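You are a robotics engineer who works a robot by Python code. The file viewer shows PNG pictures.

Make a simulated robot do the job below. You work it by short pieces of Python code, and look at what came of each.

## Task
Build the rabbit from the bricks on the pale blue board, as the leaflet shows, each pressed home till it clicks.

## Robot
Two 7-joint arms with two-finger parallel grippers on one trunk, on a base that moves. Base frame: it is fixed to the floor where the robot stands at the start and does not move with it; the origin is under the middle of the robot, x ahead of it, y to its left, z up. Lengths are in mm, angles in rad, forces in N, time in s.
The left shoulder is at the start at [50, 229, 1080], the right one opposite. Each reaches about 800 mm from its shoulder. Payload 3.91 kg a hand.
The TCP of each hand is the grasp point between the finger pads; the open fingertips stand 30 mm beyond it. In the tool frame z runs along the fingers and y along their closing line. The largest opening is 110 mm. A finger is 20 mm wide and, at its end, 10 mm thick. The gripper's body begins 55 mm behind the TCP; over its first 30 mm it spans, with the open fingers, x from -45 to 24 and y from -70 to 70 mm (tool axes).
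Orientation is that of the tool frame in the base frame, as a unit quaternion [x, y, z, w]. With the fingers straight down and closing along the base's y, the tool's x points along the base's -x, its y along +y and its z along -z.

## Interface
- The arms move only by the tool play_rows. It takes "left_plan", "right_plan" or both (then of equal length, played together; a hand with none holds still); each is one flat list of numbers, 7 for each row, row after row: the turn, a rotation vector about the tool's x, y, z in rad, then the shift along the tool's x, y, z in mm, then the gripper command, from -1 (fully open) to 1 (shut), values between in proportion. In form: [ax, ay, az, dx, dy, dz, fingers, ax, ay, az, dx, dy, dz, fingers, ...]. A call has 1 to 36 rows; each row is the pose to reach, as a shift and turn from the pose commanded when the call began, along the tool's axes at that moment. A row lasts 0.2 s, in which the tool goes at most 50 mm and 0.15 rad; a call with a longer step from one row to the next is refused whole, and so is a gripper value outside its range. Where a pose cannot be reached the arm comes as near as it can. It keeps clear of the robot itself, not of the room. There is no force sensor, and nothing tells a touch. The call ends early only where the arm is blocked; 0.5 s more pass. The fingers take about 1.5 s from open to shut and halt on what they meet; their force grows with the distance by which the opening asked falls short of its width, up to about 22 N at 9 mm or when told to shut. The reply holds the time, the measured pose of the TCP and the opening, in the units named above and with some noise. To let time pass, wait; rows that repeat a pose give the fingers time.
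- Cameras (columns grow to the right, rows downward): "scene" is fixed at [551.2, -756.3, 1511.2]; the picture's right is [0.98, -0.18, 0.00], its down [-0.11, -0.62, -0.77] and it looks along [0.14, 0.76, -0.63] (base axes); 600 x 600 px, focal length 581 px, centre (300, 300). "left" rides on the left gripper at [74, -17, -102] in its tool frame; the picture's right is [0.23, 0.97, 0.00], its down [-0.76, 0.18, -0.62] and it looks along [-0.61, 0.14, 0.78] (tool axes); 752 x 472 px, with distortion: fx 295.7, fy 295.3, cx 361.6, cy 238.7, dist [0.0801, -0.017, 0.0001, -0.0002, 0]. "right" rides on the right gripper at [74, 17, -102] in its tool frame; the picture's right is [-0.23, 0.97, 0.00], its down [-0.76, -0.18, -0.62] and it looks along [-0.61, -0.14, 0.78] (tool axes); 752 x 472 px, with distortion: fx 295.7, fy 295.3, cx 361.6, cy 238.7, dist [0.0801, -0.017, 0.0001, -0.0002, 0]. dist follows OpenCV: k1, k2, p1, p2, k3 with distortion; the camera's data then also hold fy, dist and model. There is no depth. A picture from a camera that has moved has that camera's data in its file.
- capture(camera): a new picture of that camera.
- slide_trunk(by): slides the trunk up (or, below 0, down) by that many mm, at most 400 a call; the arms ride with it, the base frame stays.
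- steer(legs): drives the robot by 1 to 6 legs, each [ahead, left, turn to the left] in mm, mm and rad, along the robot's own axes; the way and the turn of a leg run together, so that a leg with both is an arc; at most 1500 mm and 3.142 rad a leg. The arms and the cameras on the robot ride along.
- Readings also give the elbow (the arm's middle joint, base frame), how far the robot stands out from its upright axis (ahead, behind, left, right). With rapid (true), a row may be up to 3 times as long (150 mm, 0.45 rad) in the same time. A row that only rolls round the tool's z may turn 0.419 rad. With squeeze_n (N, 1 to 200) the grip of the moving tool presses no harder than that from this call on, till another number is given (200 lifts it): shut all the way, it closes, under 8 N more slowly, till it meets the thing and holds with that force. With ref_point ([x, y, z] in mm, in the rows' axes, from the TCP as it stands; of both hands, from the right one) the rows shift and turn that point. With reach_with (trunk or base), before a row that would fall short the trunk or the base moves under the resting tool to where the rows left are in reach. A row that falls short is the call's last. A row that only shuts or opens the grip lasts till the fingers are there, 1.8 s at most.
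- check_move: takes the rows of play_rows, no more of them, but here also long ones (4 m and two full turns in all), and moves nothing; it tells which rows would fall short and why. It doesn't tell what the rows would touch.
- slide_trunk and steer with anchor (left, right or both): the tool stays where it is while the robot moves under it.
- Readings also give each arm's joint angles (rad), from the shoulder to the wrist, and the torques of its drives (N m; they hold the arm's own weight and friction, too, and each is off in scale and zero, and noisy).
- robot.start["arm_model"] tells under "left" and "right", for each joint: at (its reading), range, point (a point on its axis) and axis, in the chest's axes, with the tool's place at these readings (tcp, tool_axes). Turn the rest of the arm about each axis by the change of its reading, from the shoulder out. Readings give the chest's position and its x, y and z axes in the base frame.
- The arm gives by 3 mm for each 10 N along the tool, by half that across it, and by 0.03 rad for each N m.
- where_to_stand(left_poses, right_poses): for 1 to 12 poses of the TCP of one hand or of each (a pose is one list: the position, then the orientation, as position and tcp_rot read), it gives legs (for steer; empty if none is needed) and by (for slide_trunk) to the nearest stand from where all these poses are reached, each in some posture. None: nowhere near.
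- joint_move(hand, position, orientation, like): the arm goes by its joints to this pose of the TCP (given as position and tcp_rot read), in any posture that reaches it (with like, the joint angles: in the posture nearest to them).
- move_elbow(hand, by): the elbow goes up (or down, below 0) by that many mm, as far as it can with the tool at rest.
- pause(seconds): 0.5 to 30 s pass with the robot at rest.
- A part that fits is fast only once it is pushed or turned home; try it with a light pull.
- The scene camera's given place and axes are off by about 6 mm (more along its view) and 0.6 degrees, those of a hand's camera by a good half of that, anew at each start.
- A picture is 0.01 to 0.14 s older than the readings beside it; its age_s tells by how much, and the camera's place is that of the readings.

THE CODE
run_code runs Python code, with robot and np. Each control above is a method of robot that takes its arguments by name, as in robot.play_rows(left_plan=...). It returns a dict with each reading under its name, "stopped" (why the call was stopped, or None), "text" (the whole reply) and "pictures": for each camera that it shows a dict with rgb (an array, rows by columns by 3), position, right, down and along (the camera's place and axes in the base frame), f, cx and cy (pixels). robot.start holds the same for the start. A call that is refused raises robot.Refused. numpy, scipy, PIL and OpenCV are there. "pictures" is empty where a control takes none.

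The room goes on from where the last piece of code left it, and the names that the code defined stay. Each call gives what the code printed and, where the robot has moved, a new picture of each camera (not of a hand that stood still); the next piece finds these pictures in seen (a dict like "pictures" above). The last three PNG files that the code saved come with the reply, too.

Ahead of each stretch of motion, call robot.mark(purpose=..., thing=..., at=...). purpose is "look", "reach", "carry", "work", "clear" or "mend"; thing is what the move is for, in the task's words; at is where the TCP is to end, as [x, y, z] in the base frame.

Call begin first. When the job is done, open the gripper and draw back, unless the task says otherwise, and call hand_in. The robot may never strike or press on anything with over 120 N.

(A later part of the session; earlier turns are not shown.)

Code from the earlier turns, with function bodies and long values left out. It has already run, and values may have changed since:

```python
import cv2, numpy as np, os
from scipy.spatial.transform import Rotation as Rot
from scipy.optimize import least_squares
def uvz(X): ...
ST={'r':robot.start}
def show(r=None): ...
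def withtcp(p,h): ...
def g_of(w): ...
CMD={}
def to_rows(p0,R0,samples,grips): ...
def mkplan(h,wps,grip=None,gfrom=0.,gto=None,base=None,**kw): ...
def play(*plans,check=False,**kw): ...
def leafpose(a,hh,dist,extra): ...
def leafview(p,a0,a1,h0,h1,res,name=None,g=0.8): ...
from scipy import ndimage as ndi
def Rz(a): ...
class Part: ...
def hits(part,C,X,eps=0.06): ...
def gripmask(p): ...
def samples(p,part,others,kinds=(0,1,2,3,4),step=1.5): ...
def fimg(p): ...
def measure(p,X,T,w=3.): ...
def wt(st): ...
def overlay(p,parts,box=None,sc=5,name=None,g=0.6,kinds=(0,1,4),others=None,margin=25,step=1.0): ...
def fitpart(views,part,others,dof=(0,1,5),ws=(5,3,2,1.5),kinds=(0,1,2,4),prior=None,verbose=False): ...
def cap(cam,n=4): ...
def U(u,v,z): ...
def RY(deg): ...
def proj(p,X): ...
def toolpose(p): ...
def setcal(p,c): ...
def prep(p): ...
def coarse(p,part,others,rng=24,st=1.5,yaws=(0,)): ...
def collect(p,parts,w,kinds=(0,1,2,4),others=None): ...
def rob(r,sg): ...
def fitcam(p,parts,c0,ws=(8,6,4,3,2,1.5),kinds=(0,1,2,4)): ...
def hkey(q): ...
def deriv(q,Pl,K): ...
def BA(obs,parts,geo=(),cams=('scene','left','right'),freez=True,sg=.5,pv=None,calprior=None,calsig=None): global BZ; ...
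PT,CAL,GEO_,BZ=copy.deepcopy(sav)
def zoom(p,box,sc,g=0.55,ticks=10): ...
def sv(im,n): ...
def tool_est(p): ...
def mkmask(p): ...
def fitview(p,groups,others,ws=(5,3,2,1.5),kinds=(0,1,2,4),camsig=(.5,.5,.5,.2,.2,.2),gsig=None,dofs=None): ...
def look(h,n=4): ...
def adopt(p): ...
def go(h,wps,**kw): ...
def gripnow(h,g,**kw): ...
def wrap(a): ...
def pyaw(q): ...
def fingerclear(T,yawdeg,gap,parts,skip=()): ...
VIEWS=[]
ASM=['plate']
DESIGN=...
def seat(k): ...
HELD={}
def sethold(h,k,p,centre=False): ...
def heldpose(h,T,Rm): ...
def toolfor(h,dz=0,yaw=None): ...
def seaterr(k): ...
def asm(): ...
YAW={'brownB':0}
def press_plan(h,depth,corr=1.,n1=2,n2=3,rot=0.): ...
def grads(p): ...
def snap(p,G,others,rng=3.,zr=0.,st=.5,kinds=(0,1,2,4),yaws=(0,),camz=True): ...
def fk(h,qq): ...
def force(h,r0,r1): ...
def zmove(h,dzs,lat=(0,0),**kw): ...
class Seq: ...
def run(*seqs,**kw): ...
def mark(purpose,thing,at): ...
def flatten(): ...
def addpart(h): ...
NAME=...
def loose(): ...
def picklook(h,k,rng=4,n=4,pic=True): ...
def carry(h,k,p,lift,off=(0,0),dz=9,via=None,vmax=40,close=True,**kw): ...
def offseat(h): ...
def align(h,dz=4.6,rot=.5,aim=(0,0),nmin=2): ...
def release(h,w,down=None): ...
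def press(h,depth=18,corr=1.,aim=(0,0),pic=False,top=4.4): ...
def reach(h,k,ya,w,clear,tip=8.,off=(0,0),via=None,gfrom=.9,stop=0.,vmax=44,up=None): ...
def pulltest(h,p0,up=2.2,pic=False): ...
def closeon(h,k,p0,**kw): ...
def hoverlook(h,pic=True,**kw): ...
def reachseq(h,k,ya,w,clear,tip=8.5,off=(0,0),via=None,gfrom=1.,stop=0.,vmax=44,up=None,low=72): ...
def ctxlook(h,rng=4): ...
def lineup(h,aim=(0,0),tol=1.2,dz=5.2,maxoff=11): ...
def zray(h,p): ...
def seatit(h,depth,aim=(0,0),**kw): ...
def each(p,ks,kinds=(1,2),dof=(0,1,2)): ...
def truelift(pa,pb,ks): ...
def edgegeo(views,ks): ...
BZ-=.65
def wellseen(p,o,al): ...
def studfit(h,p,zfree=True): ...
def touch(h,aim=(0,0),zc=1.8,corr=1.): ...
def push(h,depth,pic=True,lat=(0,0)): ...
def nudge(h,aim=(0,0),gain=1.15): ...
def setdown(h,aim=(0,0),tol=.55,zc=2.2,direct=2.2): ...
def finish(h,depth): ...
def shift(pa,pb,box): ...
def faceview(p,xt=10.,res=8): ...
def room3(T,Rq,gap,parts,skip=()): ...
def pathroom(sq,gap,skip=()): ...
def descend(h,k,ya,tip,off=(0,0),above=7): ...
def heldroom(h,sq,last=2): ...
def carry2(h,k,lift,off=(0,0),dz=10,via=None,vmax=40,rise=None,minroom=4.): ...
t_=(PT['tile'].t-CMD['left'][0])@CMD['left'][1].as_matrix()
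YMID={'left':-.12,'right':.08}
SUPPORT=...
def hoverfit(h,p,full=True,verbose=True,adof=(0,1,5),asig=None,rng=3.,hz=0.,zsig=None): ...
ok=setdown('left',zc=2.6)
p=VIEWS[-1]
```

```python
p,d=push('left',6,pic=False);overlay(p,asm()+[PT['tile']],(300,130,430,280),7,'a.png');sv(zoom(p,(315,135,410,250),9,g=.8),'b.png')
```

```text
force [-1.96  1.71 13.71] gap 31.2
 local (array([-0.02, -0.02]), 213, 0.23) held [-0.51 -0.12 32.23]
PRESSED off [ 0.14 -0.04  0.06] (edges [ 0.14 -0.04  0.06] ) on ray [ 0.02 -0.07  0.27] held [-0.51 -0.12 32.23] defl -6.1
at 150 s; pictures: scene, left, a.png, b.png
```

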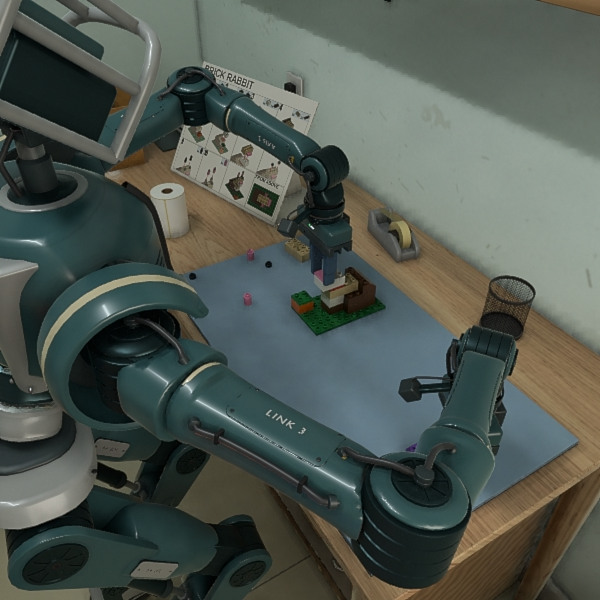

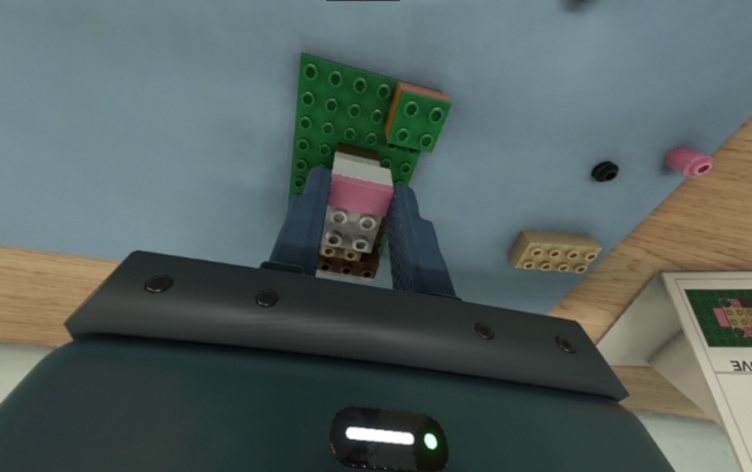

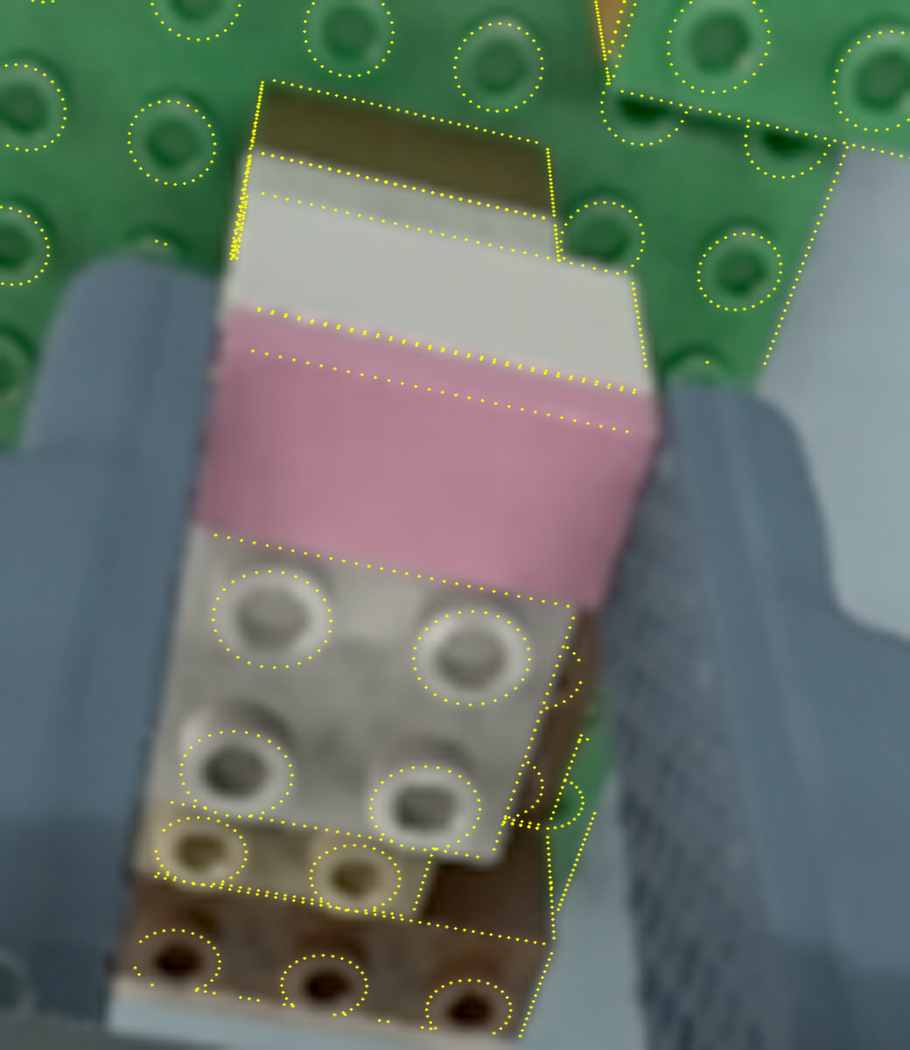

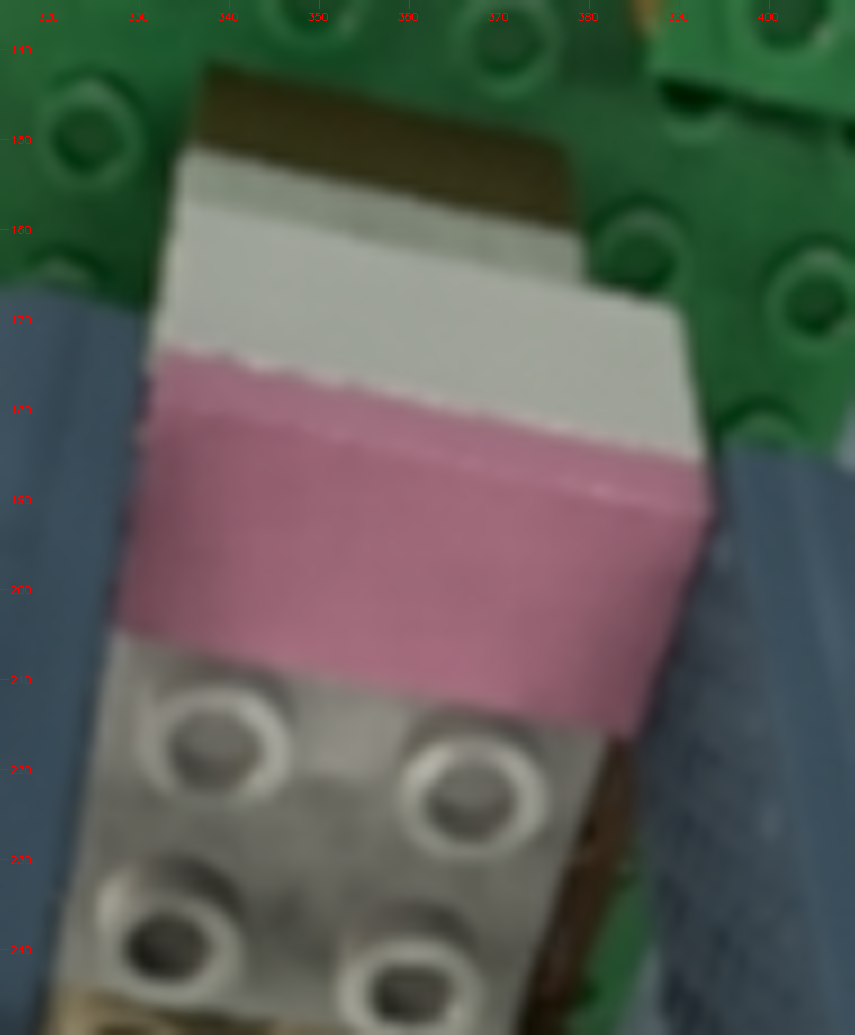

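```python
def pull2(h,p0,up=2.8,boxes=None):
    k=HELD[h][0];q=PT[k];Te0=tool_est(p0)[0];rise=Te0[2]-CMD[h][0][2]+up;al=list(PT.values())
    sq=Seq(h).z([rise*.55,rise*.9,rise]);mark('work',NAME[k],sq.end()[0]);r=play(sq.plan());p=look(h)
    print('PULL force',force(h,ST['free'],r)[0],'given up',toolpose(p)[0]-toolpose(p0)[0]);ST['up']=up-.3
    out={}
    for o in [q]+asm()[::-1]+loose():
        Pl,Tl,K=samples(p0,o,al,(0,1,4))
        if len(Pl)<(25 if o is q else 45): continue
        uv=proj(p0,Pl@o.R.T+o.t);out[o.name]=ptshift(p0,p,uv)
    print(' shifts px: part',out.get(k),'| model',{n:v for n,v in out.items() if n in ASM},'| loose',{n:v for n,v in out.items() if n not in ASM and n!=k})
    return p,out
def ptshift(pa,pb,uv):
    m=np.zeros(pa['rgb'].shape[:2],np.uint8)
    for u,v in uv: cv2.circle(m,(int(round(u)),int(round(v))),2,1,-1)
    yy,xx=np.nonzero(m.astype(bool)&~pa['mask'])
    hp=lambda p_: (lambda Z:Z-ndi.gaussian_filter(Z,(3,3,0)))(np.sqrt(np.maximum(fimg(p_),0)))
    A=hp(pa)[yy,xx].ravel();B=hp(pb).astype(np.float32);A/=A.std()
    def f(v):
        b=np.stack([ndi.map_coordinates(B[...,c],[yy+v[1],xx+v[0]],order=1) for c in range(3)],1).ravel();return A-b/b.std()
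    best=min([(np.sum(f((i,j))**2),(i,j)) for i in range(-9,10) for j in range(-5,6)])[1]
    return least_squares(f,np.array(best,float)+.02,diff_step=None,x_scale=1.).x.round(2)
p2,o=pull2('left',p)
sv(np.hstack([zoom(p,(315,135,410,250),7,g=.8),zoom(p2,(315,135,410,250),7,g=.8)]),'a.png')
```

```text
PULL force [-0.02 -0.16 -2.17] given up [0.69 0.71 2.29]
 shifts px: part [0.01 0.01] | model {'white23': array([ 0.03, -0.15]), 'green22': array([ 0.16, -0.46]), 'orange': array([ 0.11, -0.59]), 'tanB': array([ 0.03, -0.29]), 'slope': array([ 0.03, -0.43]), 'white22': array([ 0.1, -0.4]), 'brown22': array([ 0.1 , -0.43]), 'plate': array([ 0.05, -0.54])} | loose {'blackB': array([-0.69, -0.81]), 'pinkB': array([-1.18, -1.15]), 'tanA': array([-0.37, -0.83])}
at 151 s; pictures: scene, a.png
```

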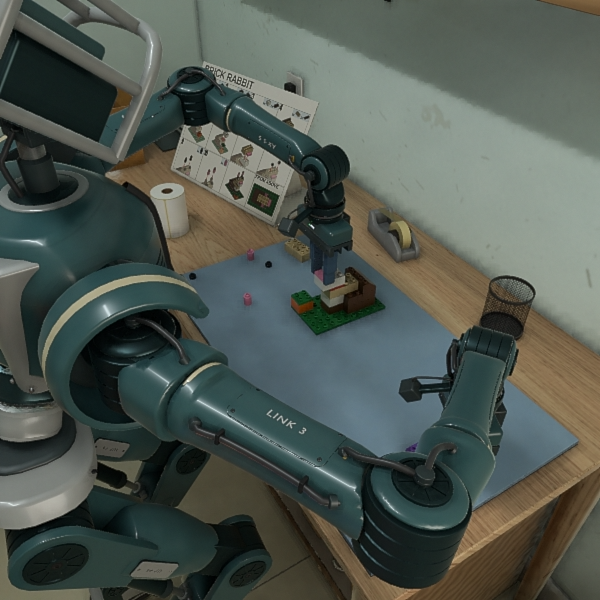

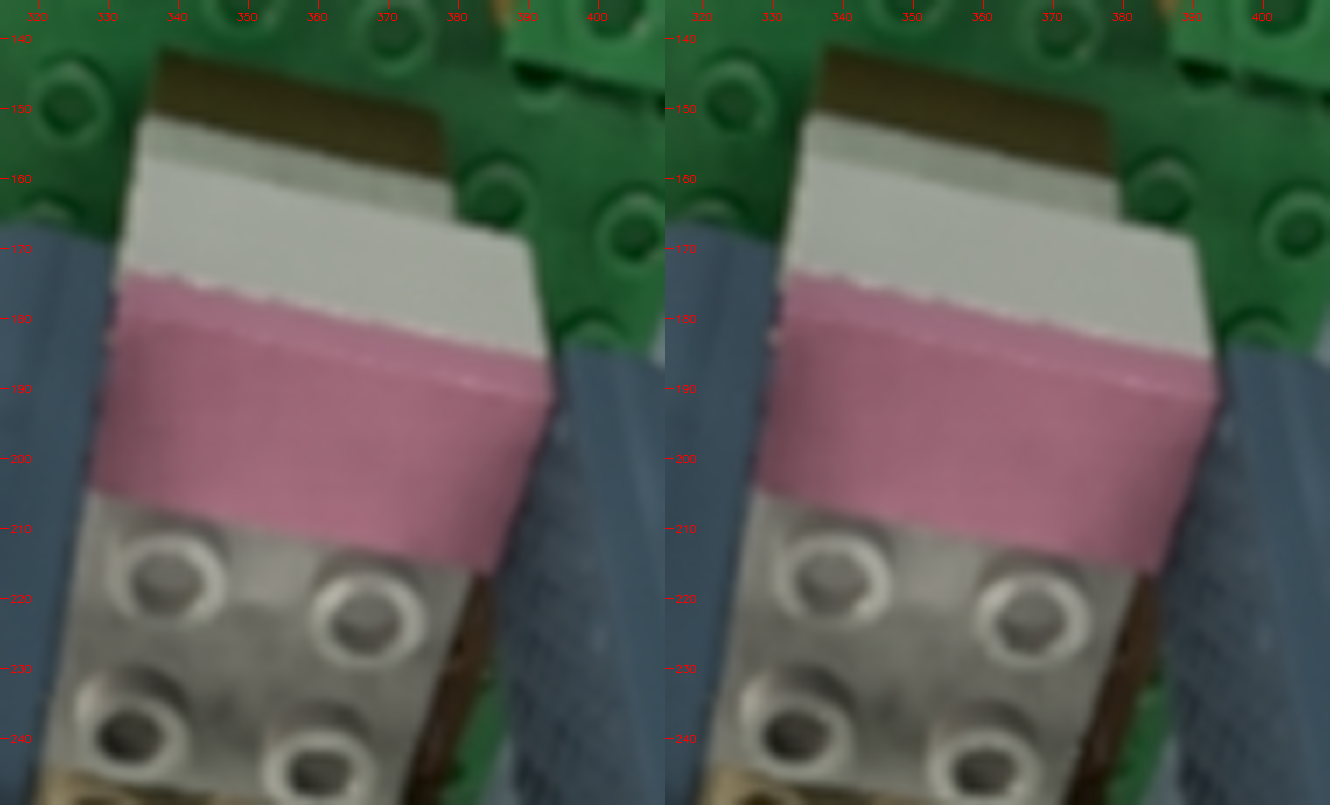

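```python
release('left',44)
k='tanA';b=reachseq('left',k,pyaw(PT[k])-90,82,clear=108,tip=8.5,via=[(U(770,-90,BZ+135),RY(3),40)])
print(pathroom(b,82,['tanA','tile','white23']),len(b.sm))
mark('reach',NAME[k],b.end()[0]);run(b)
p=picklook('left',k)
```

```text
tanA finger room [(68.9, 'blackB'), (77.1, 'pinkB'), (100.2, 'plate')]
(32.3, 'red', 1) 8
[('tanA', 431, 0.18)] dc [-0.    0.    0.31 -0.22 -0.03 -0.03]
 part in tool [-0.5  -1.11 36.45] yaw 0.16 tool tilt [-0.38 -0.43]
  est-cmd [-0.83  1.79 -2.05] [-7.55  6.6   5.85] mrad
at 154 s; pictures: scene, left, a.png
```

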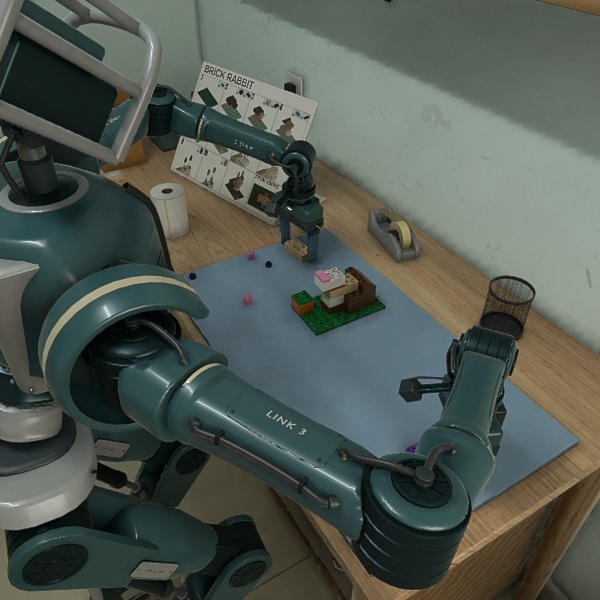

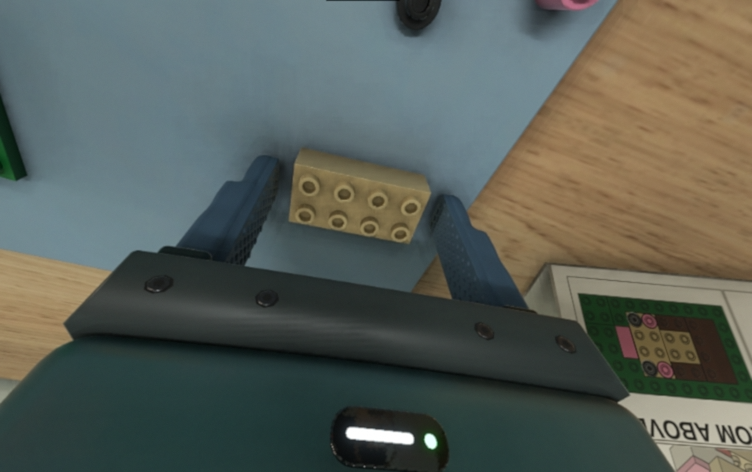

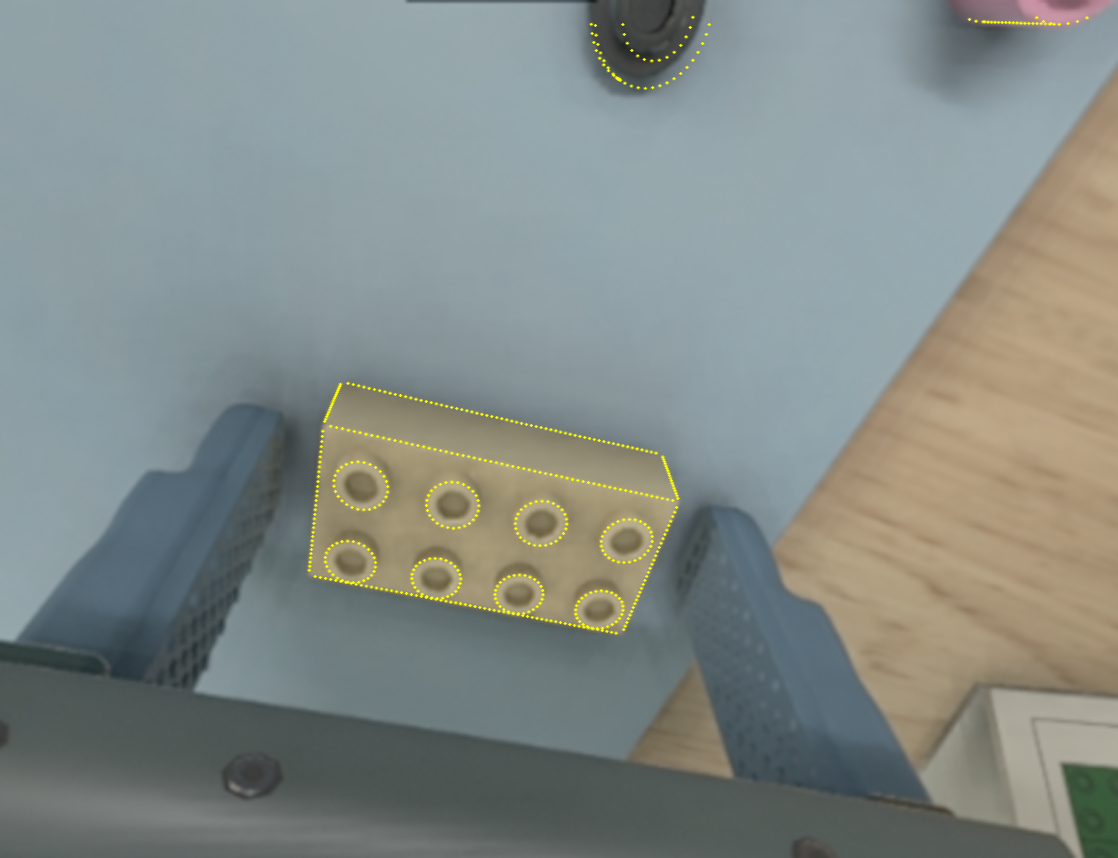

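```python
def padlevel(h):
    k,Rl,tl=HELD[h];Rl=Rot.from_rotvec([-np.arcsin(Rl[1,2]),0,0]).as_matrix()@Rl;HELD[h]=(k,Rl,tl);print('tilt in tool',np.degrees(Rl[:2,2]))
YAW['tanA']=0
p=closeon('left','tanA',p);padlevel('left')
p=carry2('left','tanA',110,off=(2.5,0),dz=11,rise=75,via=[(U(785,-85,BZ+110+36),RY(3),35)],minroom=2.5)
align('left',5.6,aim=(.9,0),nmin=3);p=hoverlook('left',pic=False)
ok=setdown('left',aim=(.1,0),zc=2.4);print(ok)
```

```text
est-cmd [-0.08 -0.12  0.25] [ 0.73 -0.52 -0.3 ] mrad
gap 63.1 held [-0.62 -0.05 36.7 ] [('tanA', 365, 0.19)] dc [-0.    0.    0.52 -0.21 -0.03 -0.02]
tilt in tool [ 0.49 -0.  ]
room: part (2.6, 'tile', 9) fingers (20.8, 'tile', 8) rows 9
 fit: asm 1856 0.28 part 367 0.17 dc [ 0.    0.   -0.43 -0.31  0.39  0.31] plate [ 775.97 -192.55  769.79] -1.13 local (array([-0.03, -0.42]), 220, 0.34)
 held in tool [-0.61 -0.11 36.7 ] tilt [0.49 0.  ] | OFF SEAT [ 3.03 -1.13  9.5 ] yaw -0.06 tilt [-0.07  0.34]
  est-cmd [ 0.1  -3.22 -1.5 ] [-5.23 -3.13  1.25] mrad
 fit: asm 1854 0.24 part 361 0.17 dc [ 0.    0.   -0.62 -0.23  0.33  0.26] plate [ 775.72 -189.38  769.79] -1.18 local (array([-0.02, -0.06]), 206, 0.31)
 held in tool [-0.62 -0.11 36.7 ] tilt [0.49 0.  ] | OFF SEAT [0.97 0.23 5.92] yaw -0.08 tilt [-0.06  0.22]
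  est-cmd [-0.2   3.5   0.31] [-0.59 -0.74 -2.59] mrad
 local (array([ 0.03, -0.3 ]), 197, 0.31) held [-0.6  -0.11 36.7 ]
TOUCH off [-0.01  0.54  3.38] yaw 0.02 force [-0.84  1.07  3.76]
True
at 159 s; pictures: scene, left, a.png
```

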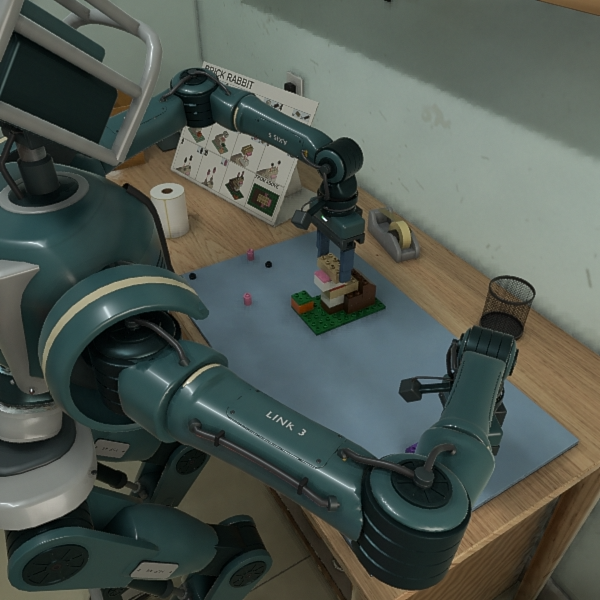

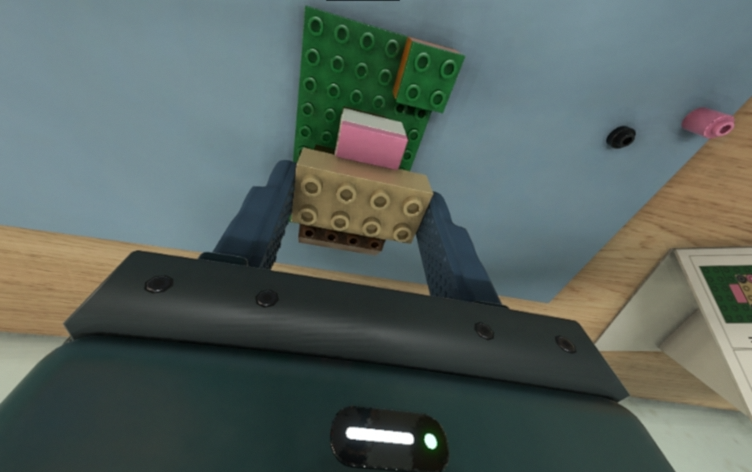

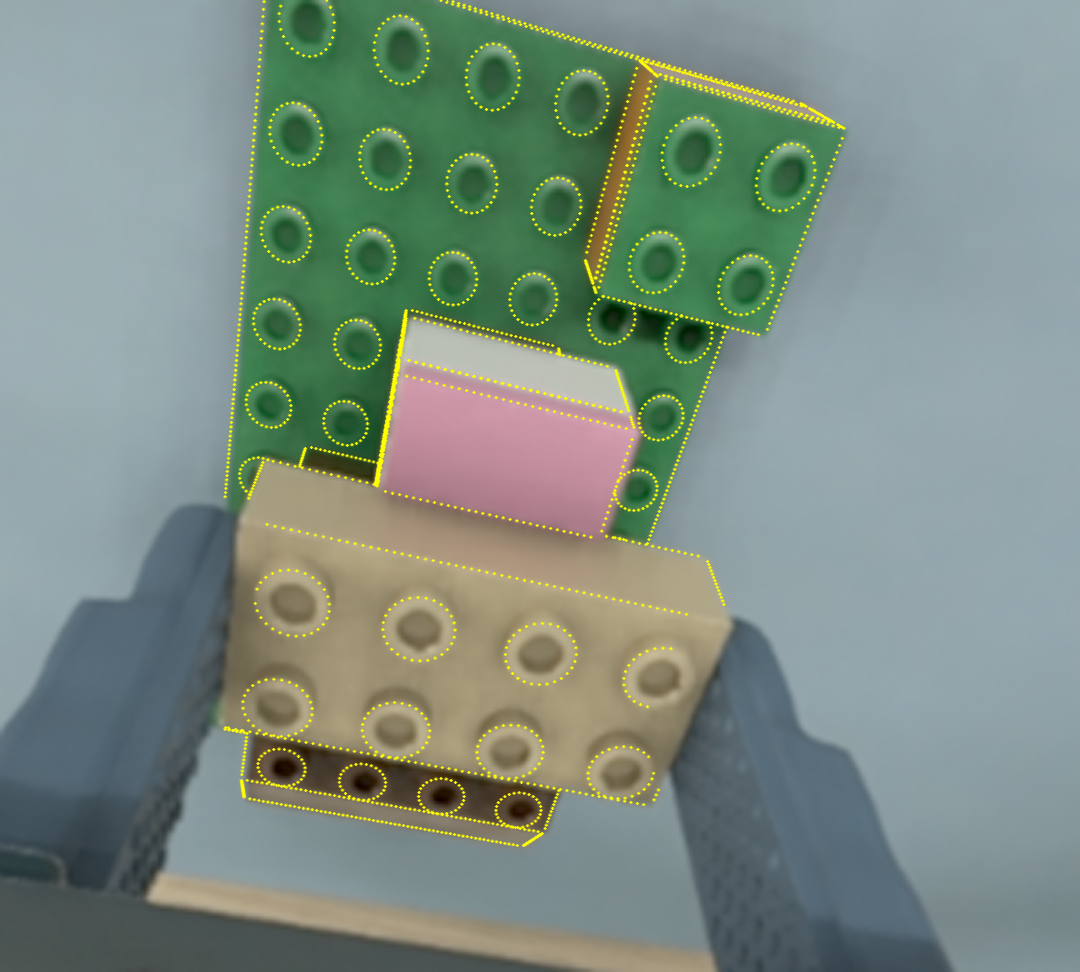

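```python
p,d=push('left',10.5)
if abs(zray('left',p)[2])<1.0 and abs(d[2])<1.5: p2,o=pull2('left',p)
```

```text
force [-2.7   2.66 18.64] gap 63.1
 local (array([-0.  , -0.29]), 200, 0.33) held [-0.49 -0.16 36.3 ]
PRESSED off [ 0.25  0.45 -0.11] (edges [0.   0.4  0.23] ) on ray [-0.08  0.38  0.45] held [-0.73 -0.11 36.63] defl -10.3
PULL force [-0.5   0.62 -1.39] given up [-0.05  0.46  2.19]
 shifts px: part [-0.01  0.03] | model {'tile': array([0.02, 0.03]), 'white23': array([ 0.02, -0.  ]), 'green22': array([ 0.02, -0.04]), 'orange': array([ 0.03, -0.06]), 'slope': array([-0.02, -0.02]), 'white22': array([0.01, 0.08]), 'brown22': array([ 0.03, -0.  ]), 'plate': array([0.06, 0.  ])} | loose {'blackB': array([-3.53, -0.18]), 'pinkB': array([-5.19, -0.38])}
at 161 s; pictures: scene, a.png
```

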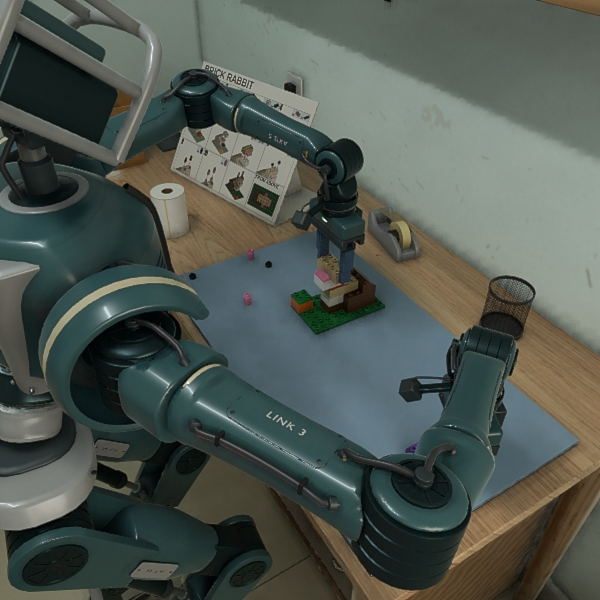

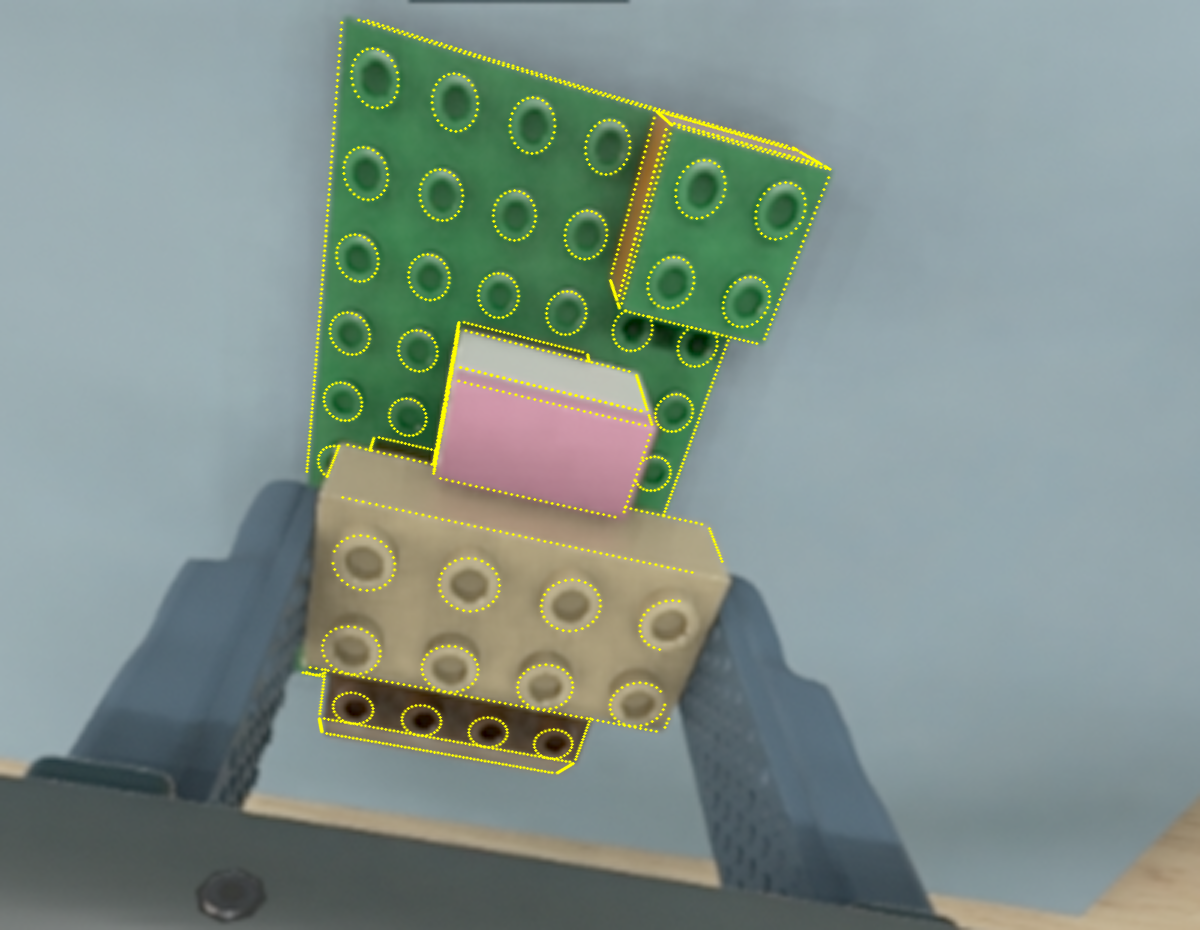

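```python
release('left',76)
for k,ya in(('blackA',-45),('blackB',45)):
    DESIGN[k]=(6.5,4.5 if ya>0 else 1.5,DESIGN[k][2],0);YAW[k]=ya
    Rs,ts=seat(k)
    for off in(4,5.5,7): print(k,off,room3(ts+[0,0,31.]+RY(ya).apply([off,0,0]),RY(ya),15,asm()))
k='blackB';b=reachseq('left',k,45,34,clear=126,tip=1.,stop=15,off=(5.5,0),via=[(U(745,-105,BZ+152),RY(18),40)],low=70,gfrom=1.2)
print(pathroom(b,60,['tanA',k]),len(b.sm))
mark('reach',NAME[k],PT[k].t+[0,0,31]);run(b)
p=picklook('left',k,pic=False);overlay(p,list(PT.values()),(320,130,410,220),10,'a.png');sv(zoom(p,(320,130,410,220),10,g=.4),'b.png')
```

```text
blackA 4 [(0.2, 'tanA'), (14.0, 'tile'), (16.2, 'white23'), (35.5, 'red')]
blackA 5.5 [(1.1, 'tanA'), (14.0, 'tile'), (16.2, 'white23'), (35.6, 'red')]
blackA 7 [(1.1, 'tanA'), (14.0, 'tile'), (16.2, 'white23'), (35.7, 'red')]
blackB 4 [(0.2, 'tanA'), (14.0, 'tile'), (16.2, 'white23'), (35.5, 'red')]
blackB 5.5 [(1.1, 'tanA'), (14.0, 'tile'), (16.2, 'white23'), (35.6, 'red')]
blackB 7 [(1.1, 'tanA'), (14.0, 'tile'), (16.2, 'white23'), (35.7, 'red')]
blackB finger room [(12.6, 'pinkB'), (110.1, 'pinkA'), (117.8, 'plate')]
(3.1, 'pinkB', 8) 9
[('blackB', 84, 0.35)] dc [-0.    0.   -0.19  0.02 -0.   -0.  ]
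 part in tool [-4.83 -0.65 50.2 ] yaw 40.28 tool tilt [-0.11  0.47]
  est-cmd [-0.16  0.88  4.17] [ 8.15  2.   -0.33] mrad
at 165 s; pictures: scene, left, a.png, b.png
```

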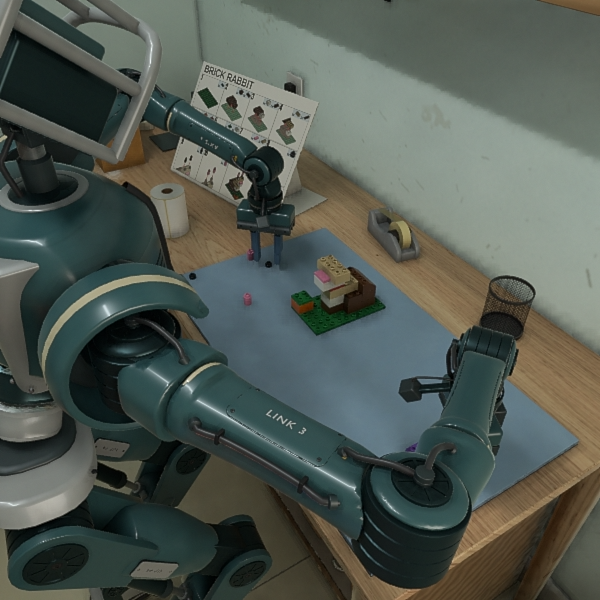

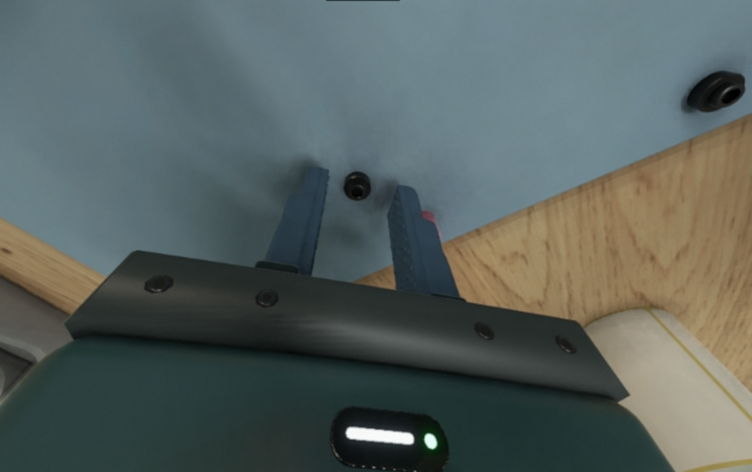

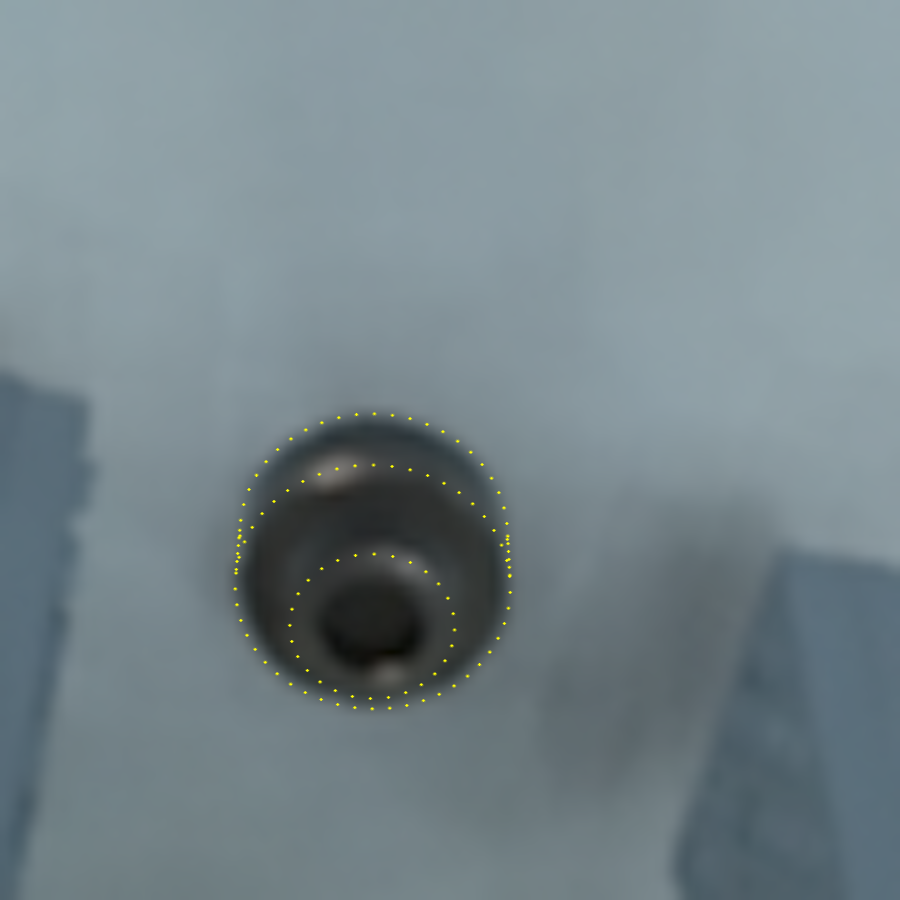

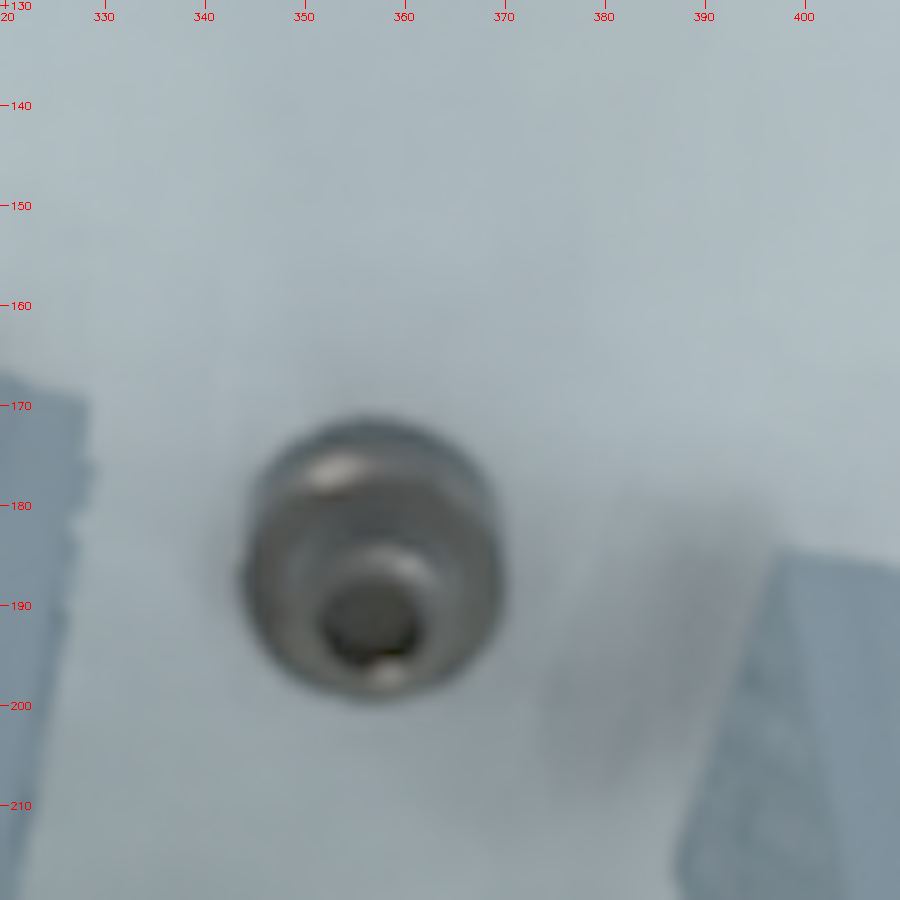

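```python
print(ST['r']['left_position'],toolpose(p)[0],tool_est(p)[0])
p=descend('left','blackB',45,1.0,off=(5.8,0));print(ST['r']['left_position'],toolpose(p)[0],tool_est(p)[0])
t_=(PT['blackB'].t-CMD['left'][0])@CMD['left'][1].as_matrix()
overlay(p,list(PT.values()),(320,150,410,240),10,'a.png');
```

```text
[676.5, 259.3, 818.0] [675.45 258.66 819.76] [675.45 258.68 819.97]
[('blackB', 86, 0.39)] dc [ 0.   -0.   -0.26  0.03  0.    0.  ]
 part in tool [-5.47  0.27 32.56] yaw 40.23 tool tilt [0.09 0.05]
  est-cmd [ 1.11 -0.54  1.55] [ 0.83 -1.63 -1.09] mrad
[676.8, 257.6, 802.0] [676.77 257.79 802.06] [676.78 257.82 802.35]
at 166 s; pictures: scene, left, a.png
```

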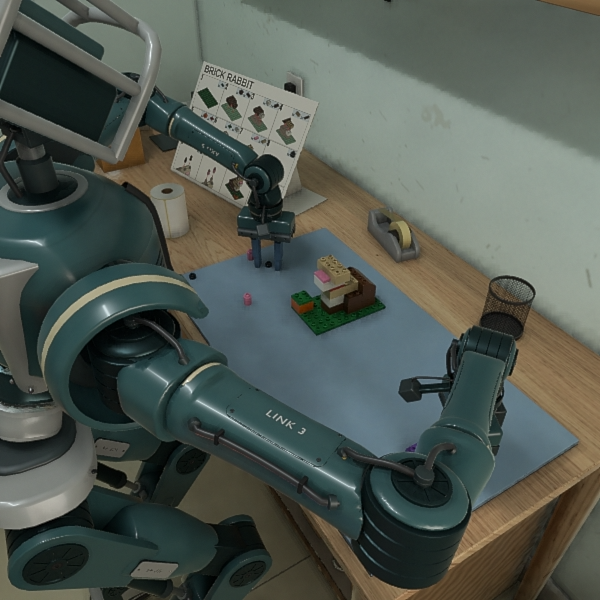

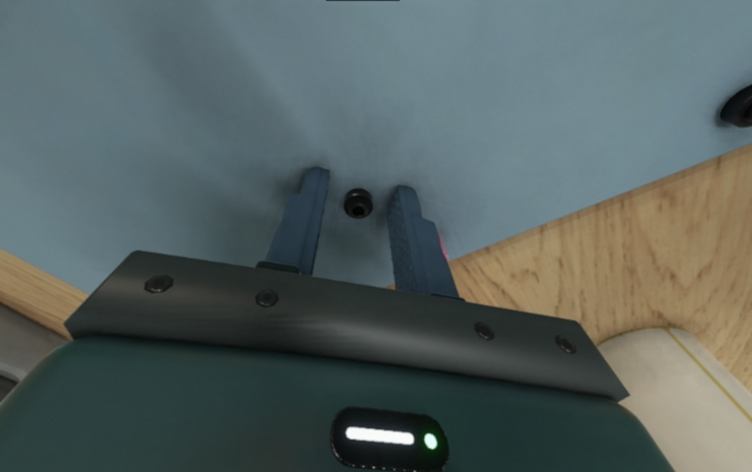

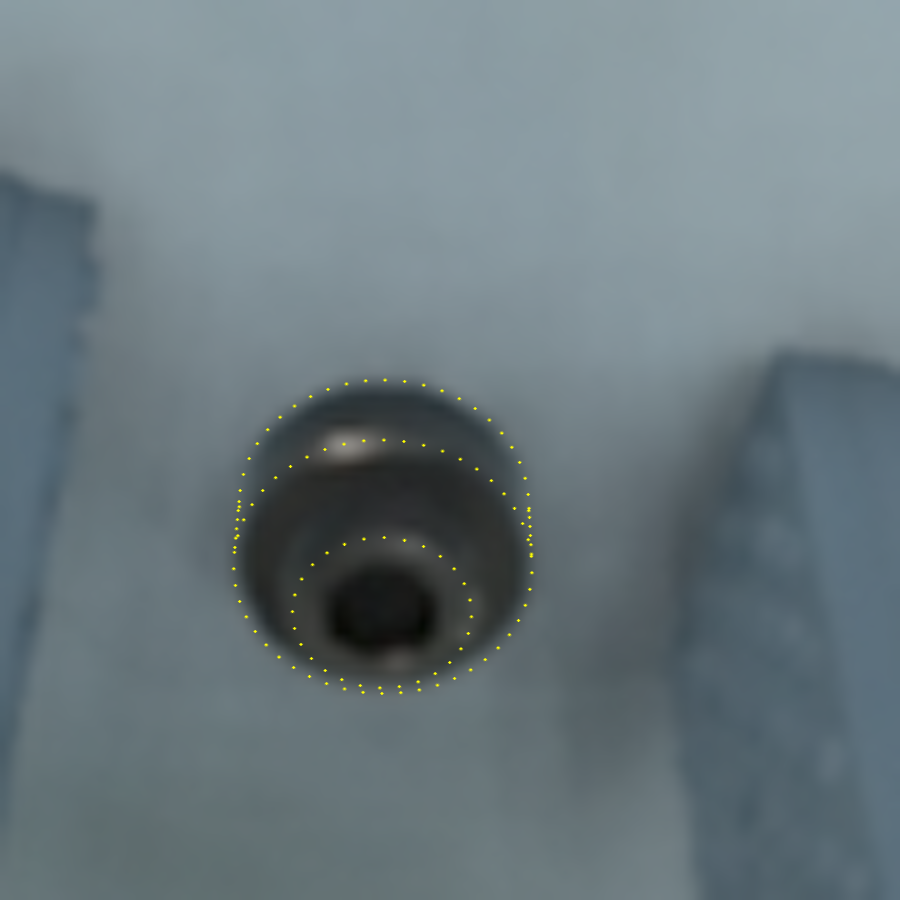

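```python
p['dc'][2]=.45;setcal(p,CAL['left']+p['dc']);fitview(p,[[PT['blackB']]],list(PT.values()),ws=(2,1.5),camsig=None,dofs=[(0,1)]);adopt(p)
p0=p;sethold('left','blackB',p0,True);print(HELD['left'][2])
r=gripnow('left',1.);print(r['left_finger_gap'],r['left_position'])
p=look('left');p['dc'][2]=.45;setcal(p,CAL['left']+p['dc']);print(tool_est(p)[0])
q=PT['blackB'];q.R,q.t=heldpose('left',*tool_est(p));q.t[2]=BZ
print(fitview(p,[[q]],list(PT.values()),ws=(2,1.5),camsig=None,dofs=[(0,1)]));sethold('left','blackB',p);print(HELD['left'][2])
overlay(p,[q],(320,160,400,240),10,'a.png',kinds=(0,1,2,4));sv(np.hstack([zoom(p0,(325,165,395,235),10,g=.4),zoom(p,(325,165,395,235),10,g=.4)]),'b.png')
```

```text
est-cmd [ 0.   -0.   -0.71] [0. 0. 0.] mrad
[-5.1   0.   31.85]
15.0 [676.8, 257.2, 802.0]
[676.65 257.41 801.61]
[{'g': 'blackB', 'n': 47, 'med': 0.51, 'd': array([0.3 , 0.23, 0.  , 0.  , 0.  , 0.  ])}]
[-5.43 -0.18 31.82]
at 167 s; pictures: scene, left, a.png, b.png
```

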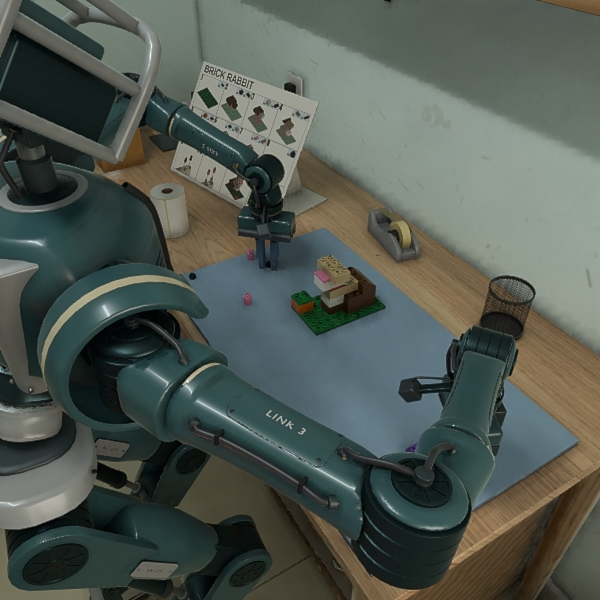

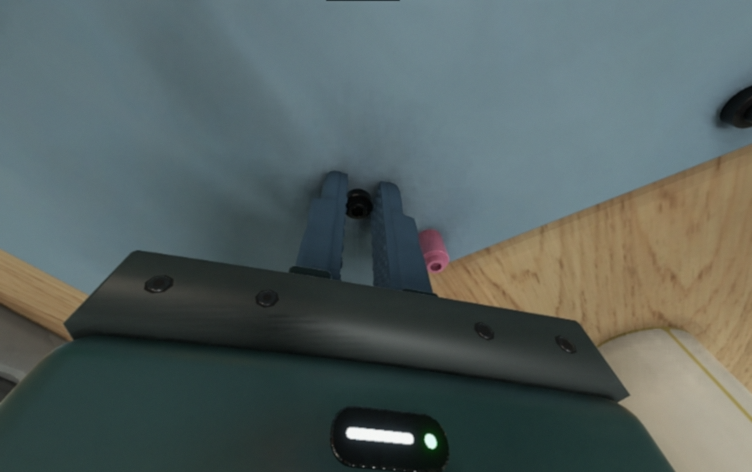

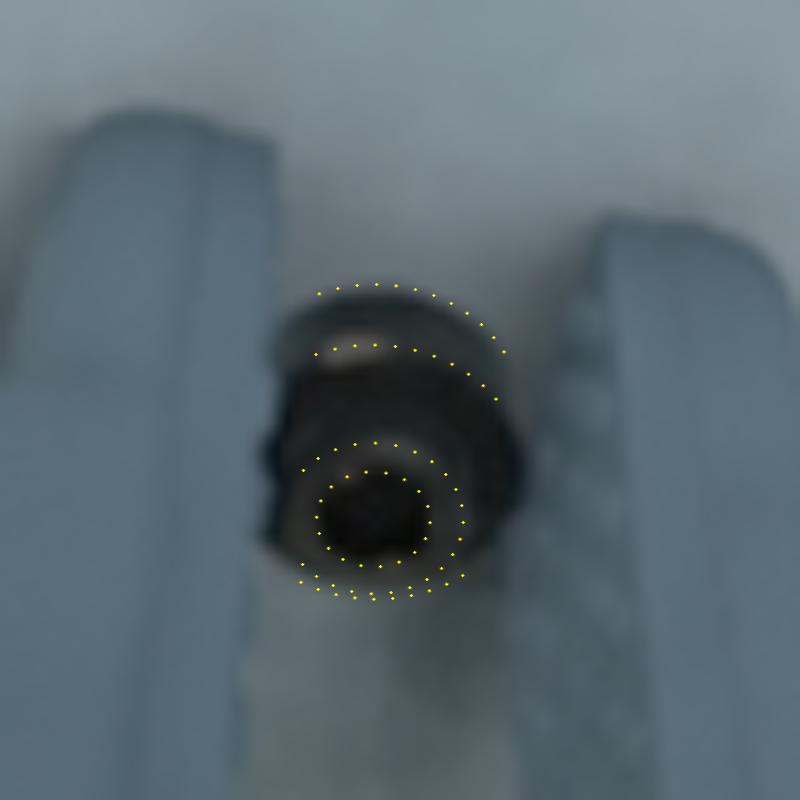

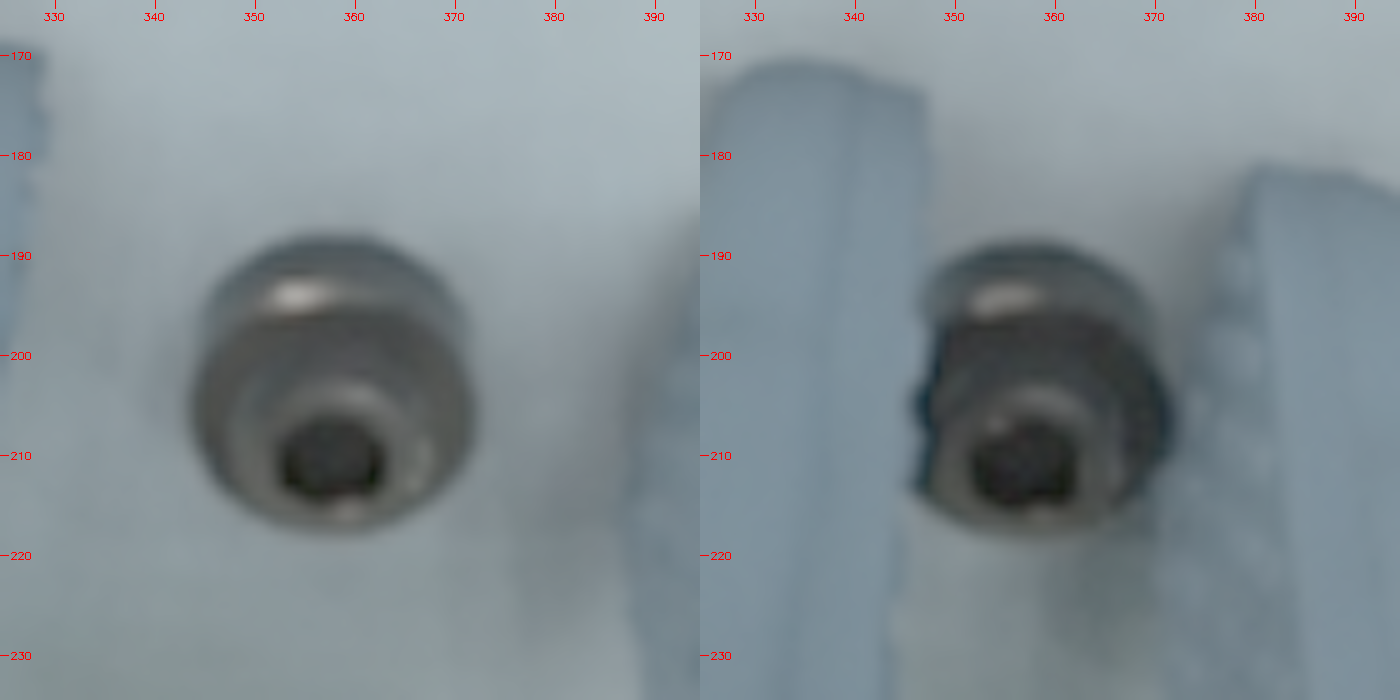

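```python
REF={}
def setref(h,p):
    k,Rl,tl=HELD[h];q=PT[k];q.R,q.t=heldpose(h,*tool_est(p));Pl,Tl,K=samples(p,q,[q],(1,2),1.);X=Pl@q.R.T+q.t;uv=proj(p,X)
    Re=tool_est(p)[1];REF[h]=(p,uv,tl.copy(),(proj(p,X+Re[:,2])-uv).mean(0),(proj(p,X+Re[:,0])-uv).mean(0))
_hoverfit_box=hoverfit
def hoverfit(h,p,full=True,verbose=True,hz=0.,**kw):
    k=HELD[h][0];q=PT[k]
    if q.kind!='round': return _hoverfit_box(h,p,full=full,verbose=verbose,hz=hz,**kw)
    al=list(PT.values());q.R,q.t=heldpose(h,*tool_est(p));snap(p,asm(),al,3,1.5);q.R,q.t=heldpose(h,*tool_est(p))
    a=fitview(p,[asm()],al,ws=(2.5,2,1.5));q.R,q.t=heldpose(h,*tool_est(p))
    G=[PT[n].at(PT[n].R,PT[n].t) for n in SUPPORT[k] if n in ASM];t0=G[0].t.copy()
    o=fitview(p,[G],al,ws=(2,1.5),kinds=(1,2),camsig=None,dofs=[(0,1)],gsig=[np.full(6,.7)]);loc=G[0].t-t0
    for m in asm(): m.t=m.t+loc*.9
    pr,uv,tl0,jz,jx=REF[h];s_=ptshift(pr,p,uv);dz=float(s_@jz/(jz@jz))
    if hz or abs(dz)>.6: HELD[h][2][2]=tl0[2]+dz
    q.R,q.t=heldpose(h,*tool_est(p));d,ya,tl=seaterr(k)
    print(' fit asm',a[0]['n'],a[0]['med'],'dc',p['dc'],'local',(loc@PT['plate'].R)[:2],o[0]['n'],o[0]['med'],'| in-hand shift px',s_,'held',HELD[h][2],'| OFF',d,'tilt',tl)
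    return d,ya,tl
HELD['left']=('blackB',np.eye(3)*[1,-1,-1],np.array([-5.3,-.15,31.8]))
setref('left',p);adopt(p)
p=carry2('left','blackB',128,rise=95,via=[(U(735,-100,BZ+128+32),RY(45),40)])
overlay(p,asm()+[PT['blackB']],(250,70,520,300),4.4,'a.png');
```

```text
est-cmd [-0.27 -0.34 -0.02] [ 0.01  1.69 -0.58] mrad
room: part (6.0, 'tanA', 10) fingers (7.9, 'tanA', 9) rows 10
 fit asm 2003 0.21 dc [ 0.    0.    0.94  0.   -0.1  -0.08] local [ 0.04 -0.09] 42 0.19 | in-hand shift px [-0.11  0.06] held [-5.3  -0.15 31.8 ] | OFF [-0.54 -1.4   7.66] tilt [-0.01  0.01]
  est-cmd [-0.13 -0.86 -2.34] [-0.14 -0.18 -1.  ] mrad
at 169 s; pictures: scene, left, a.png
```

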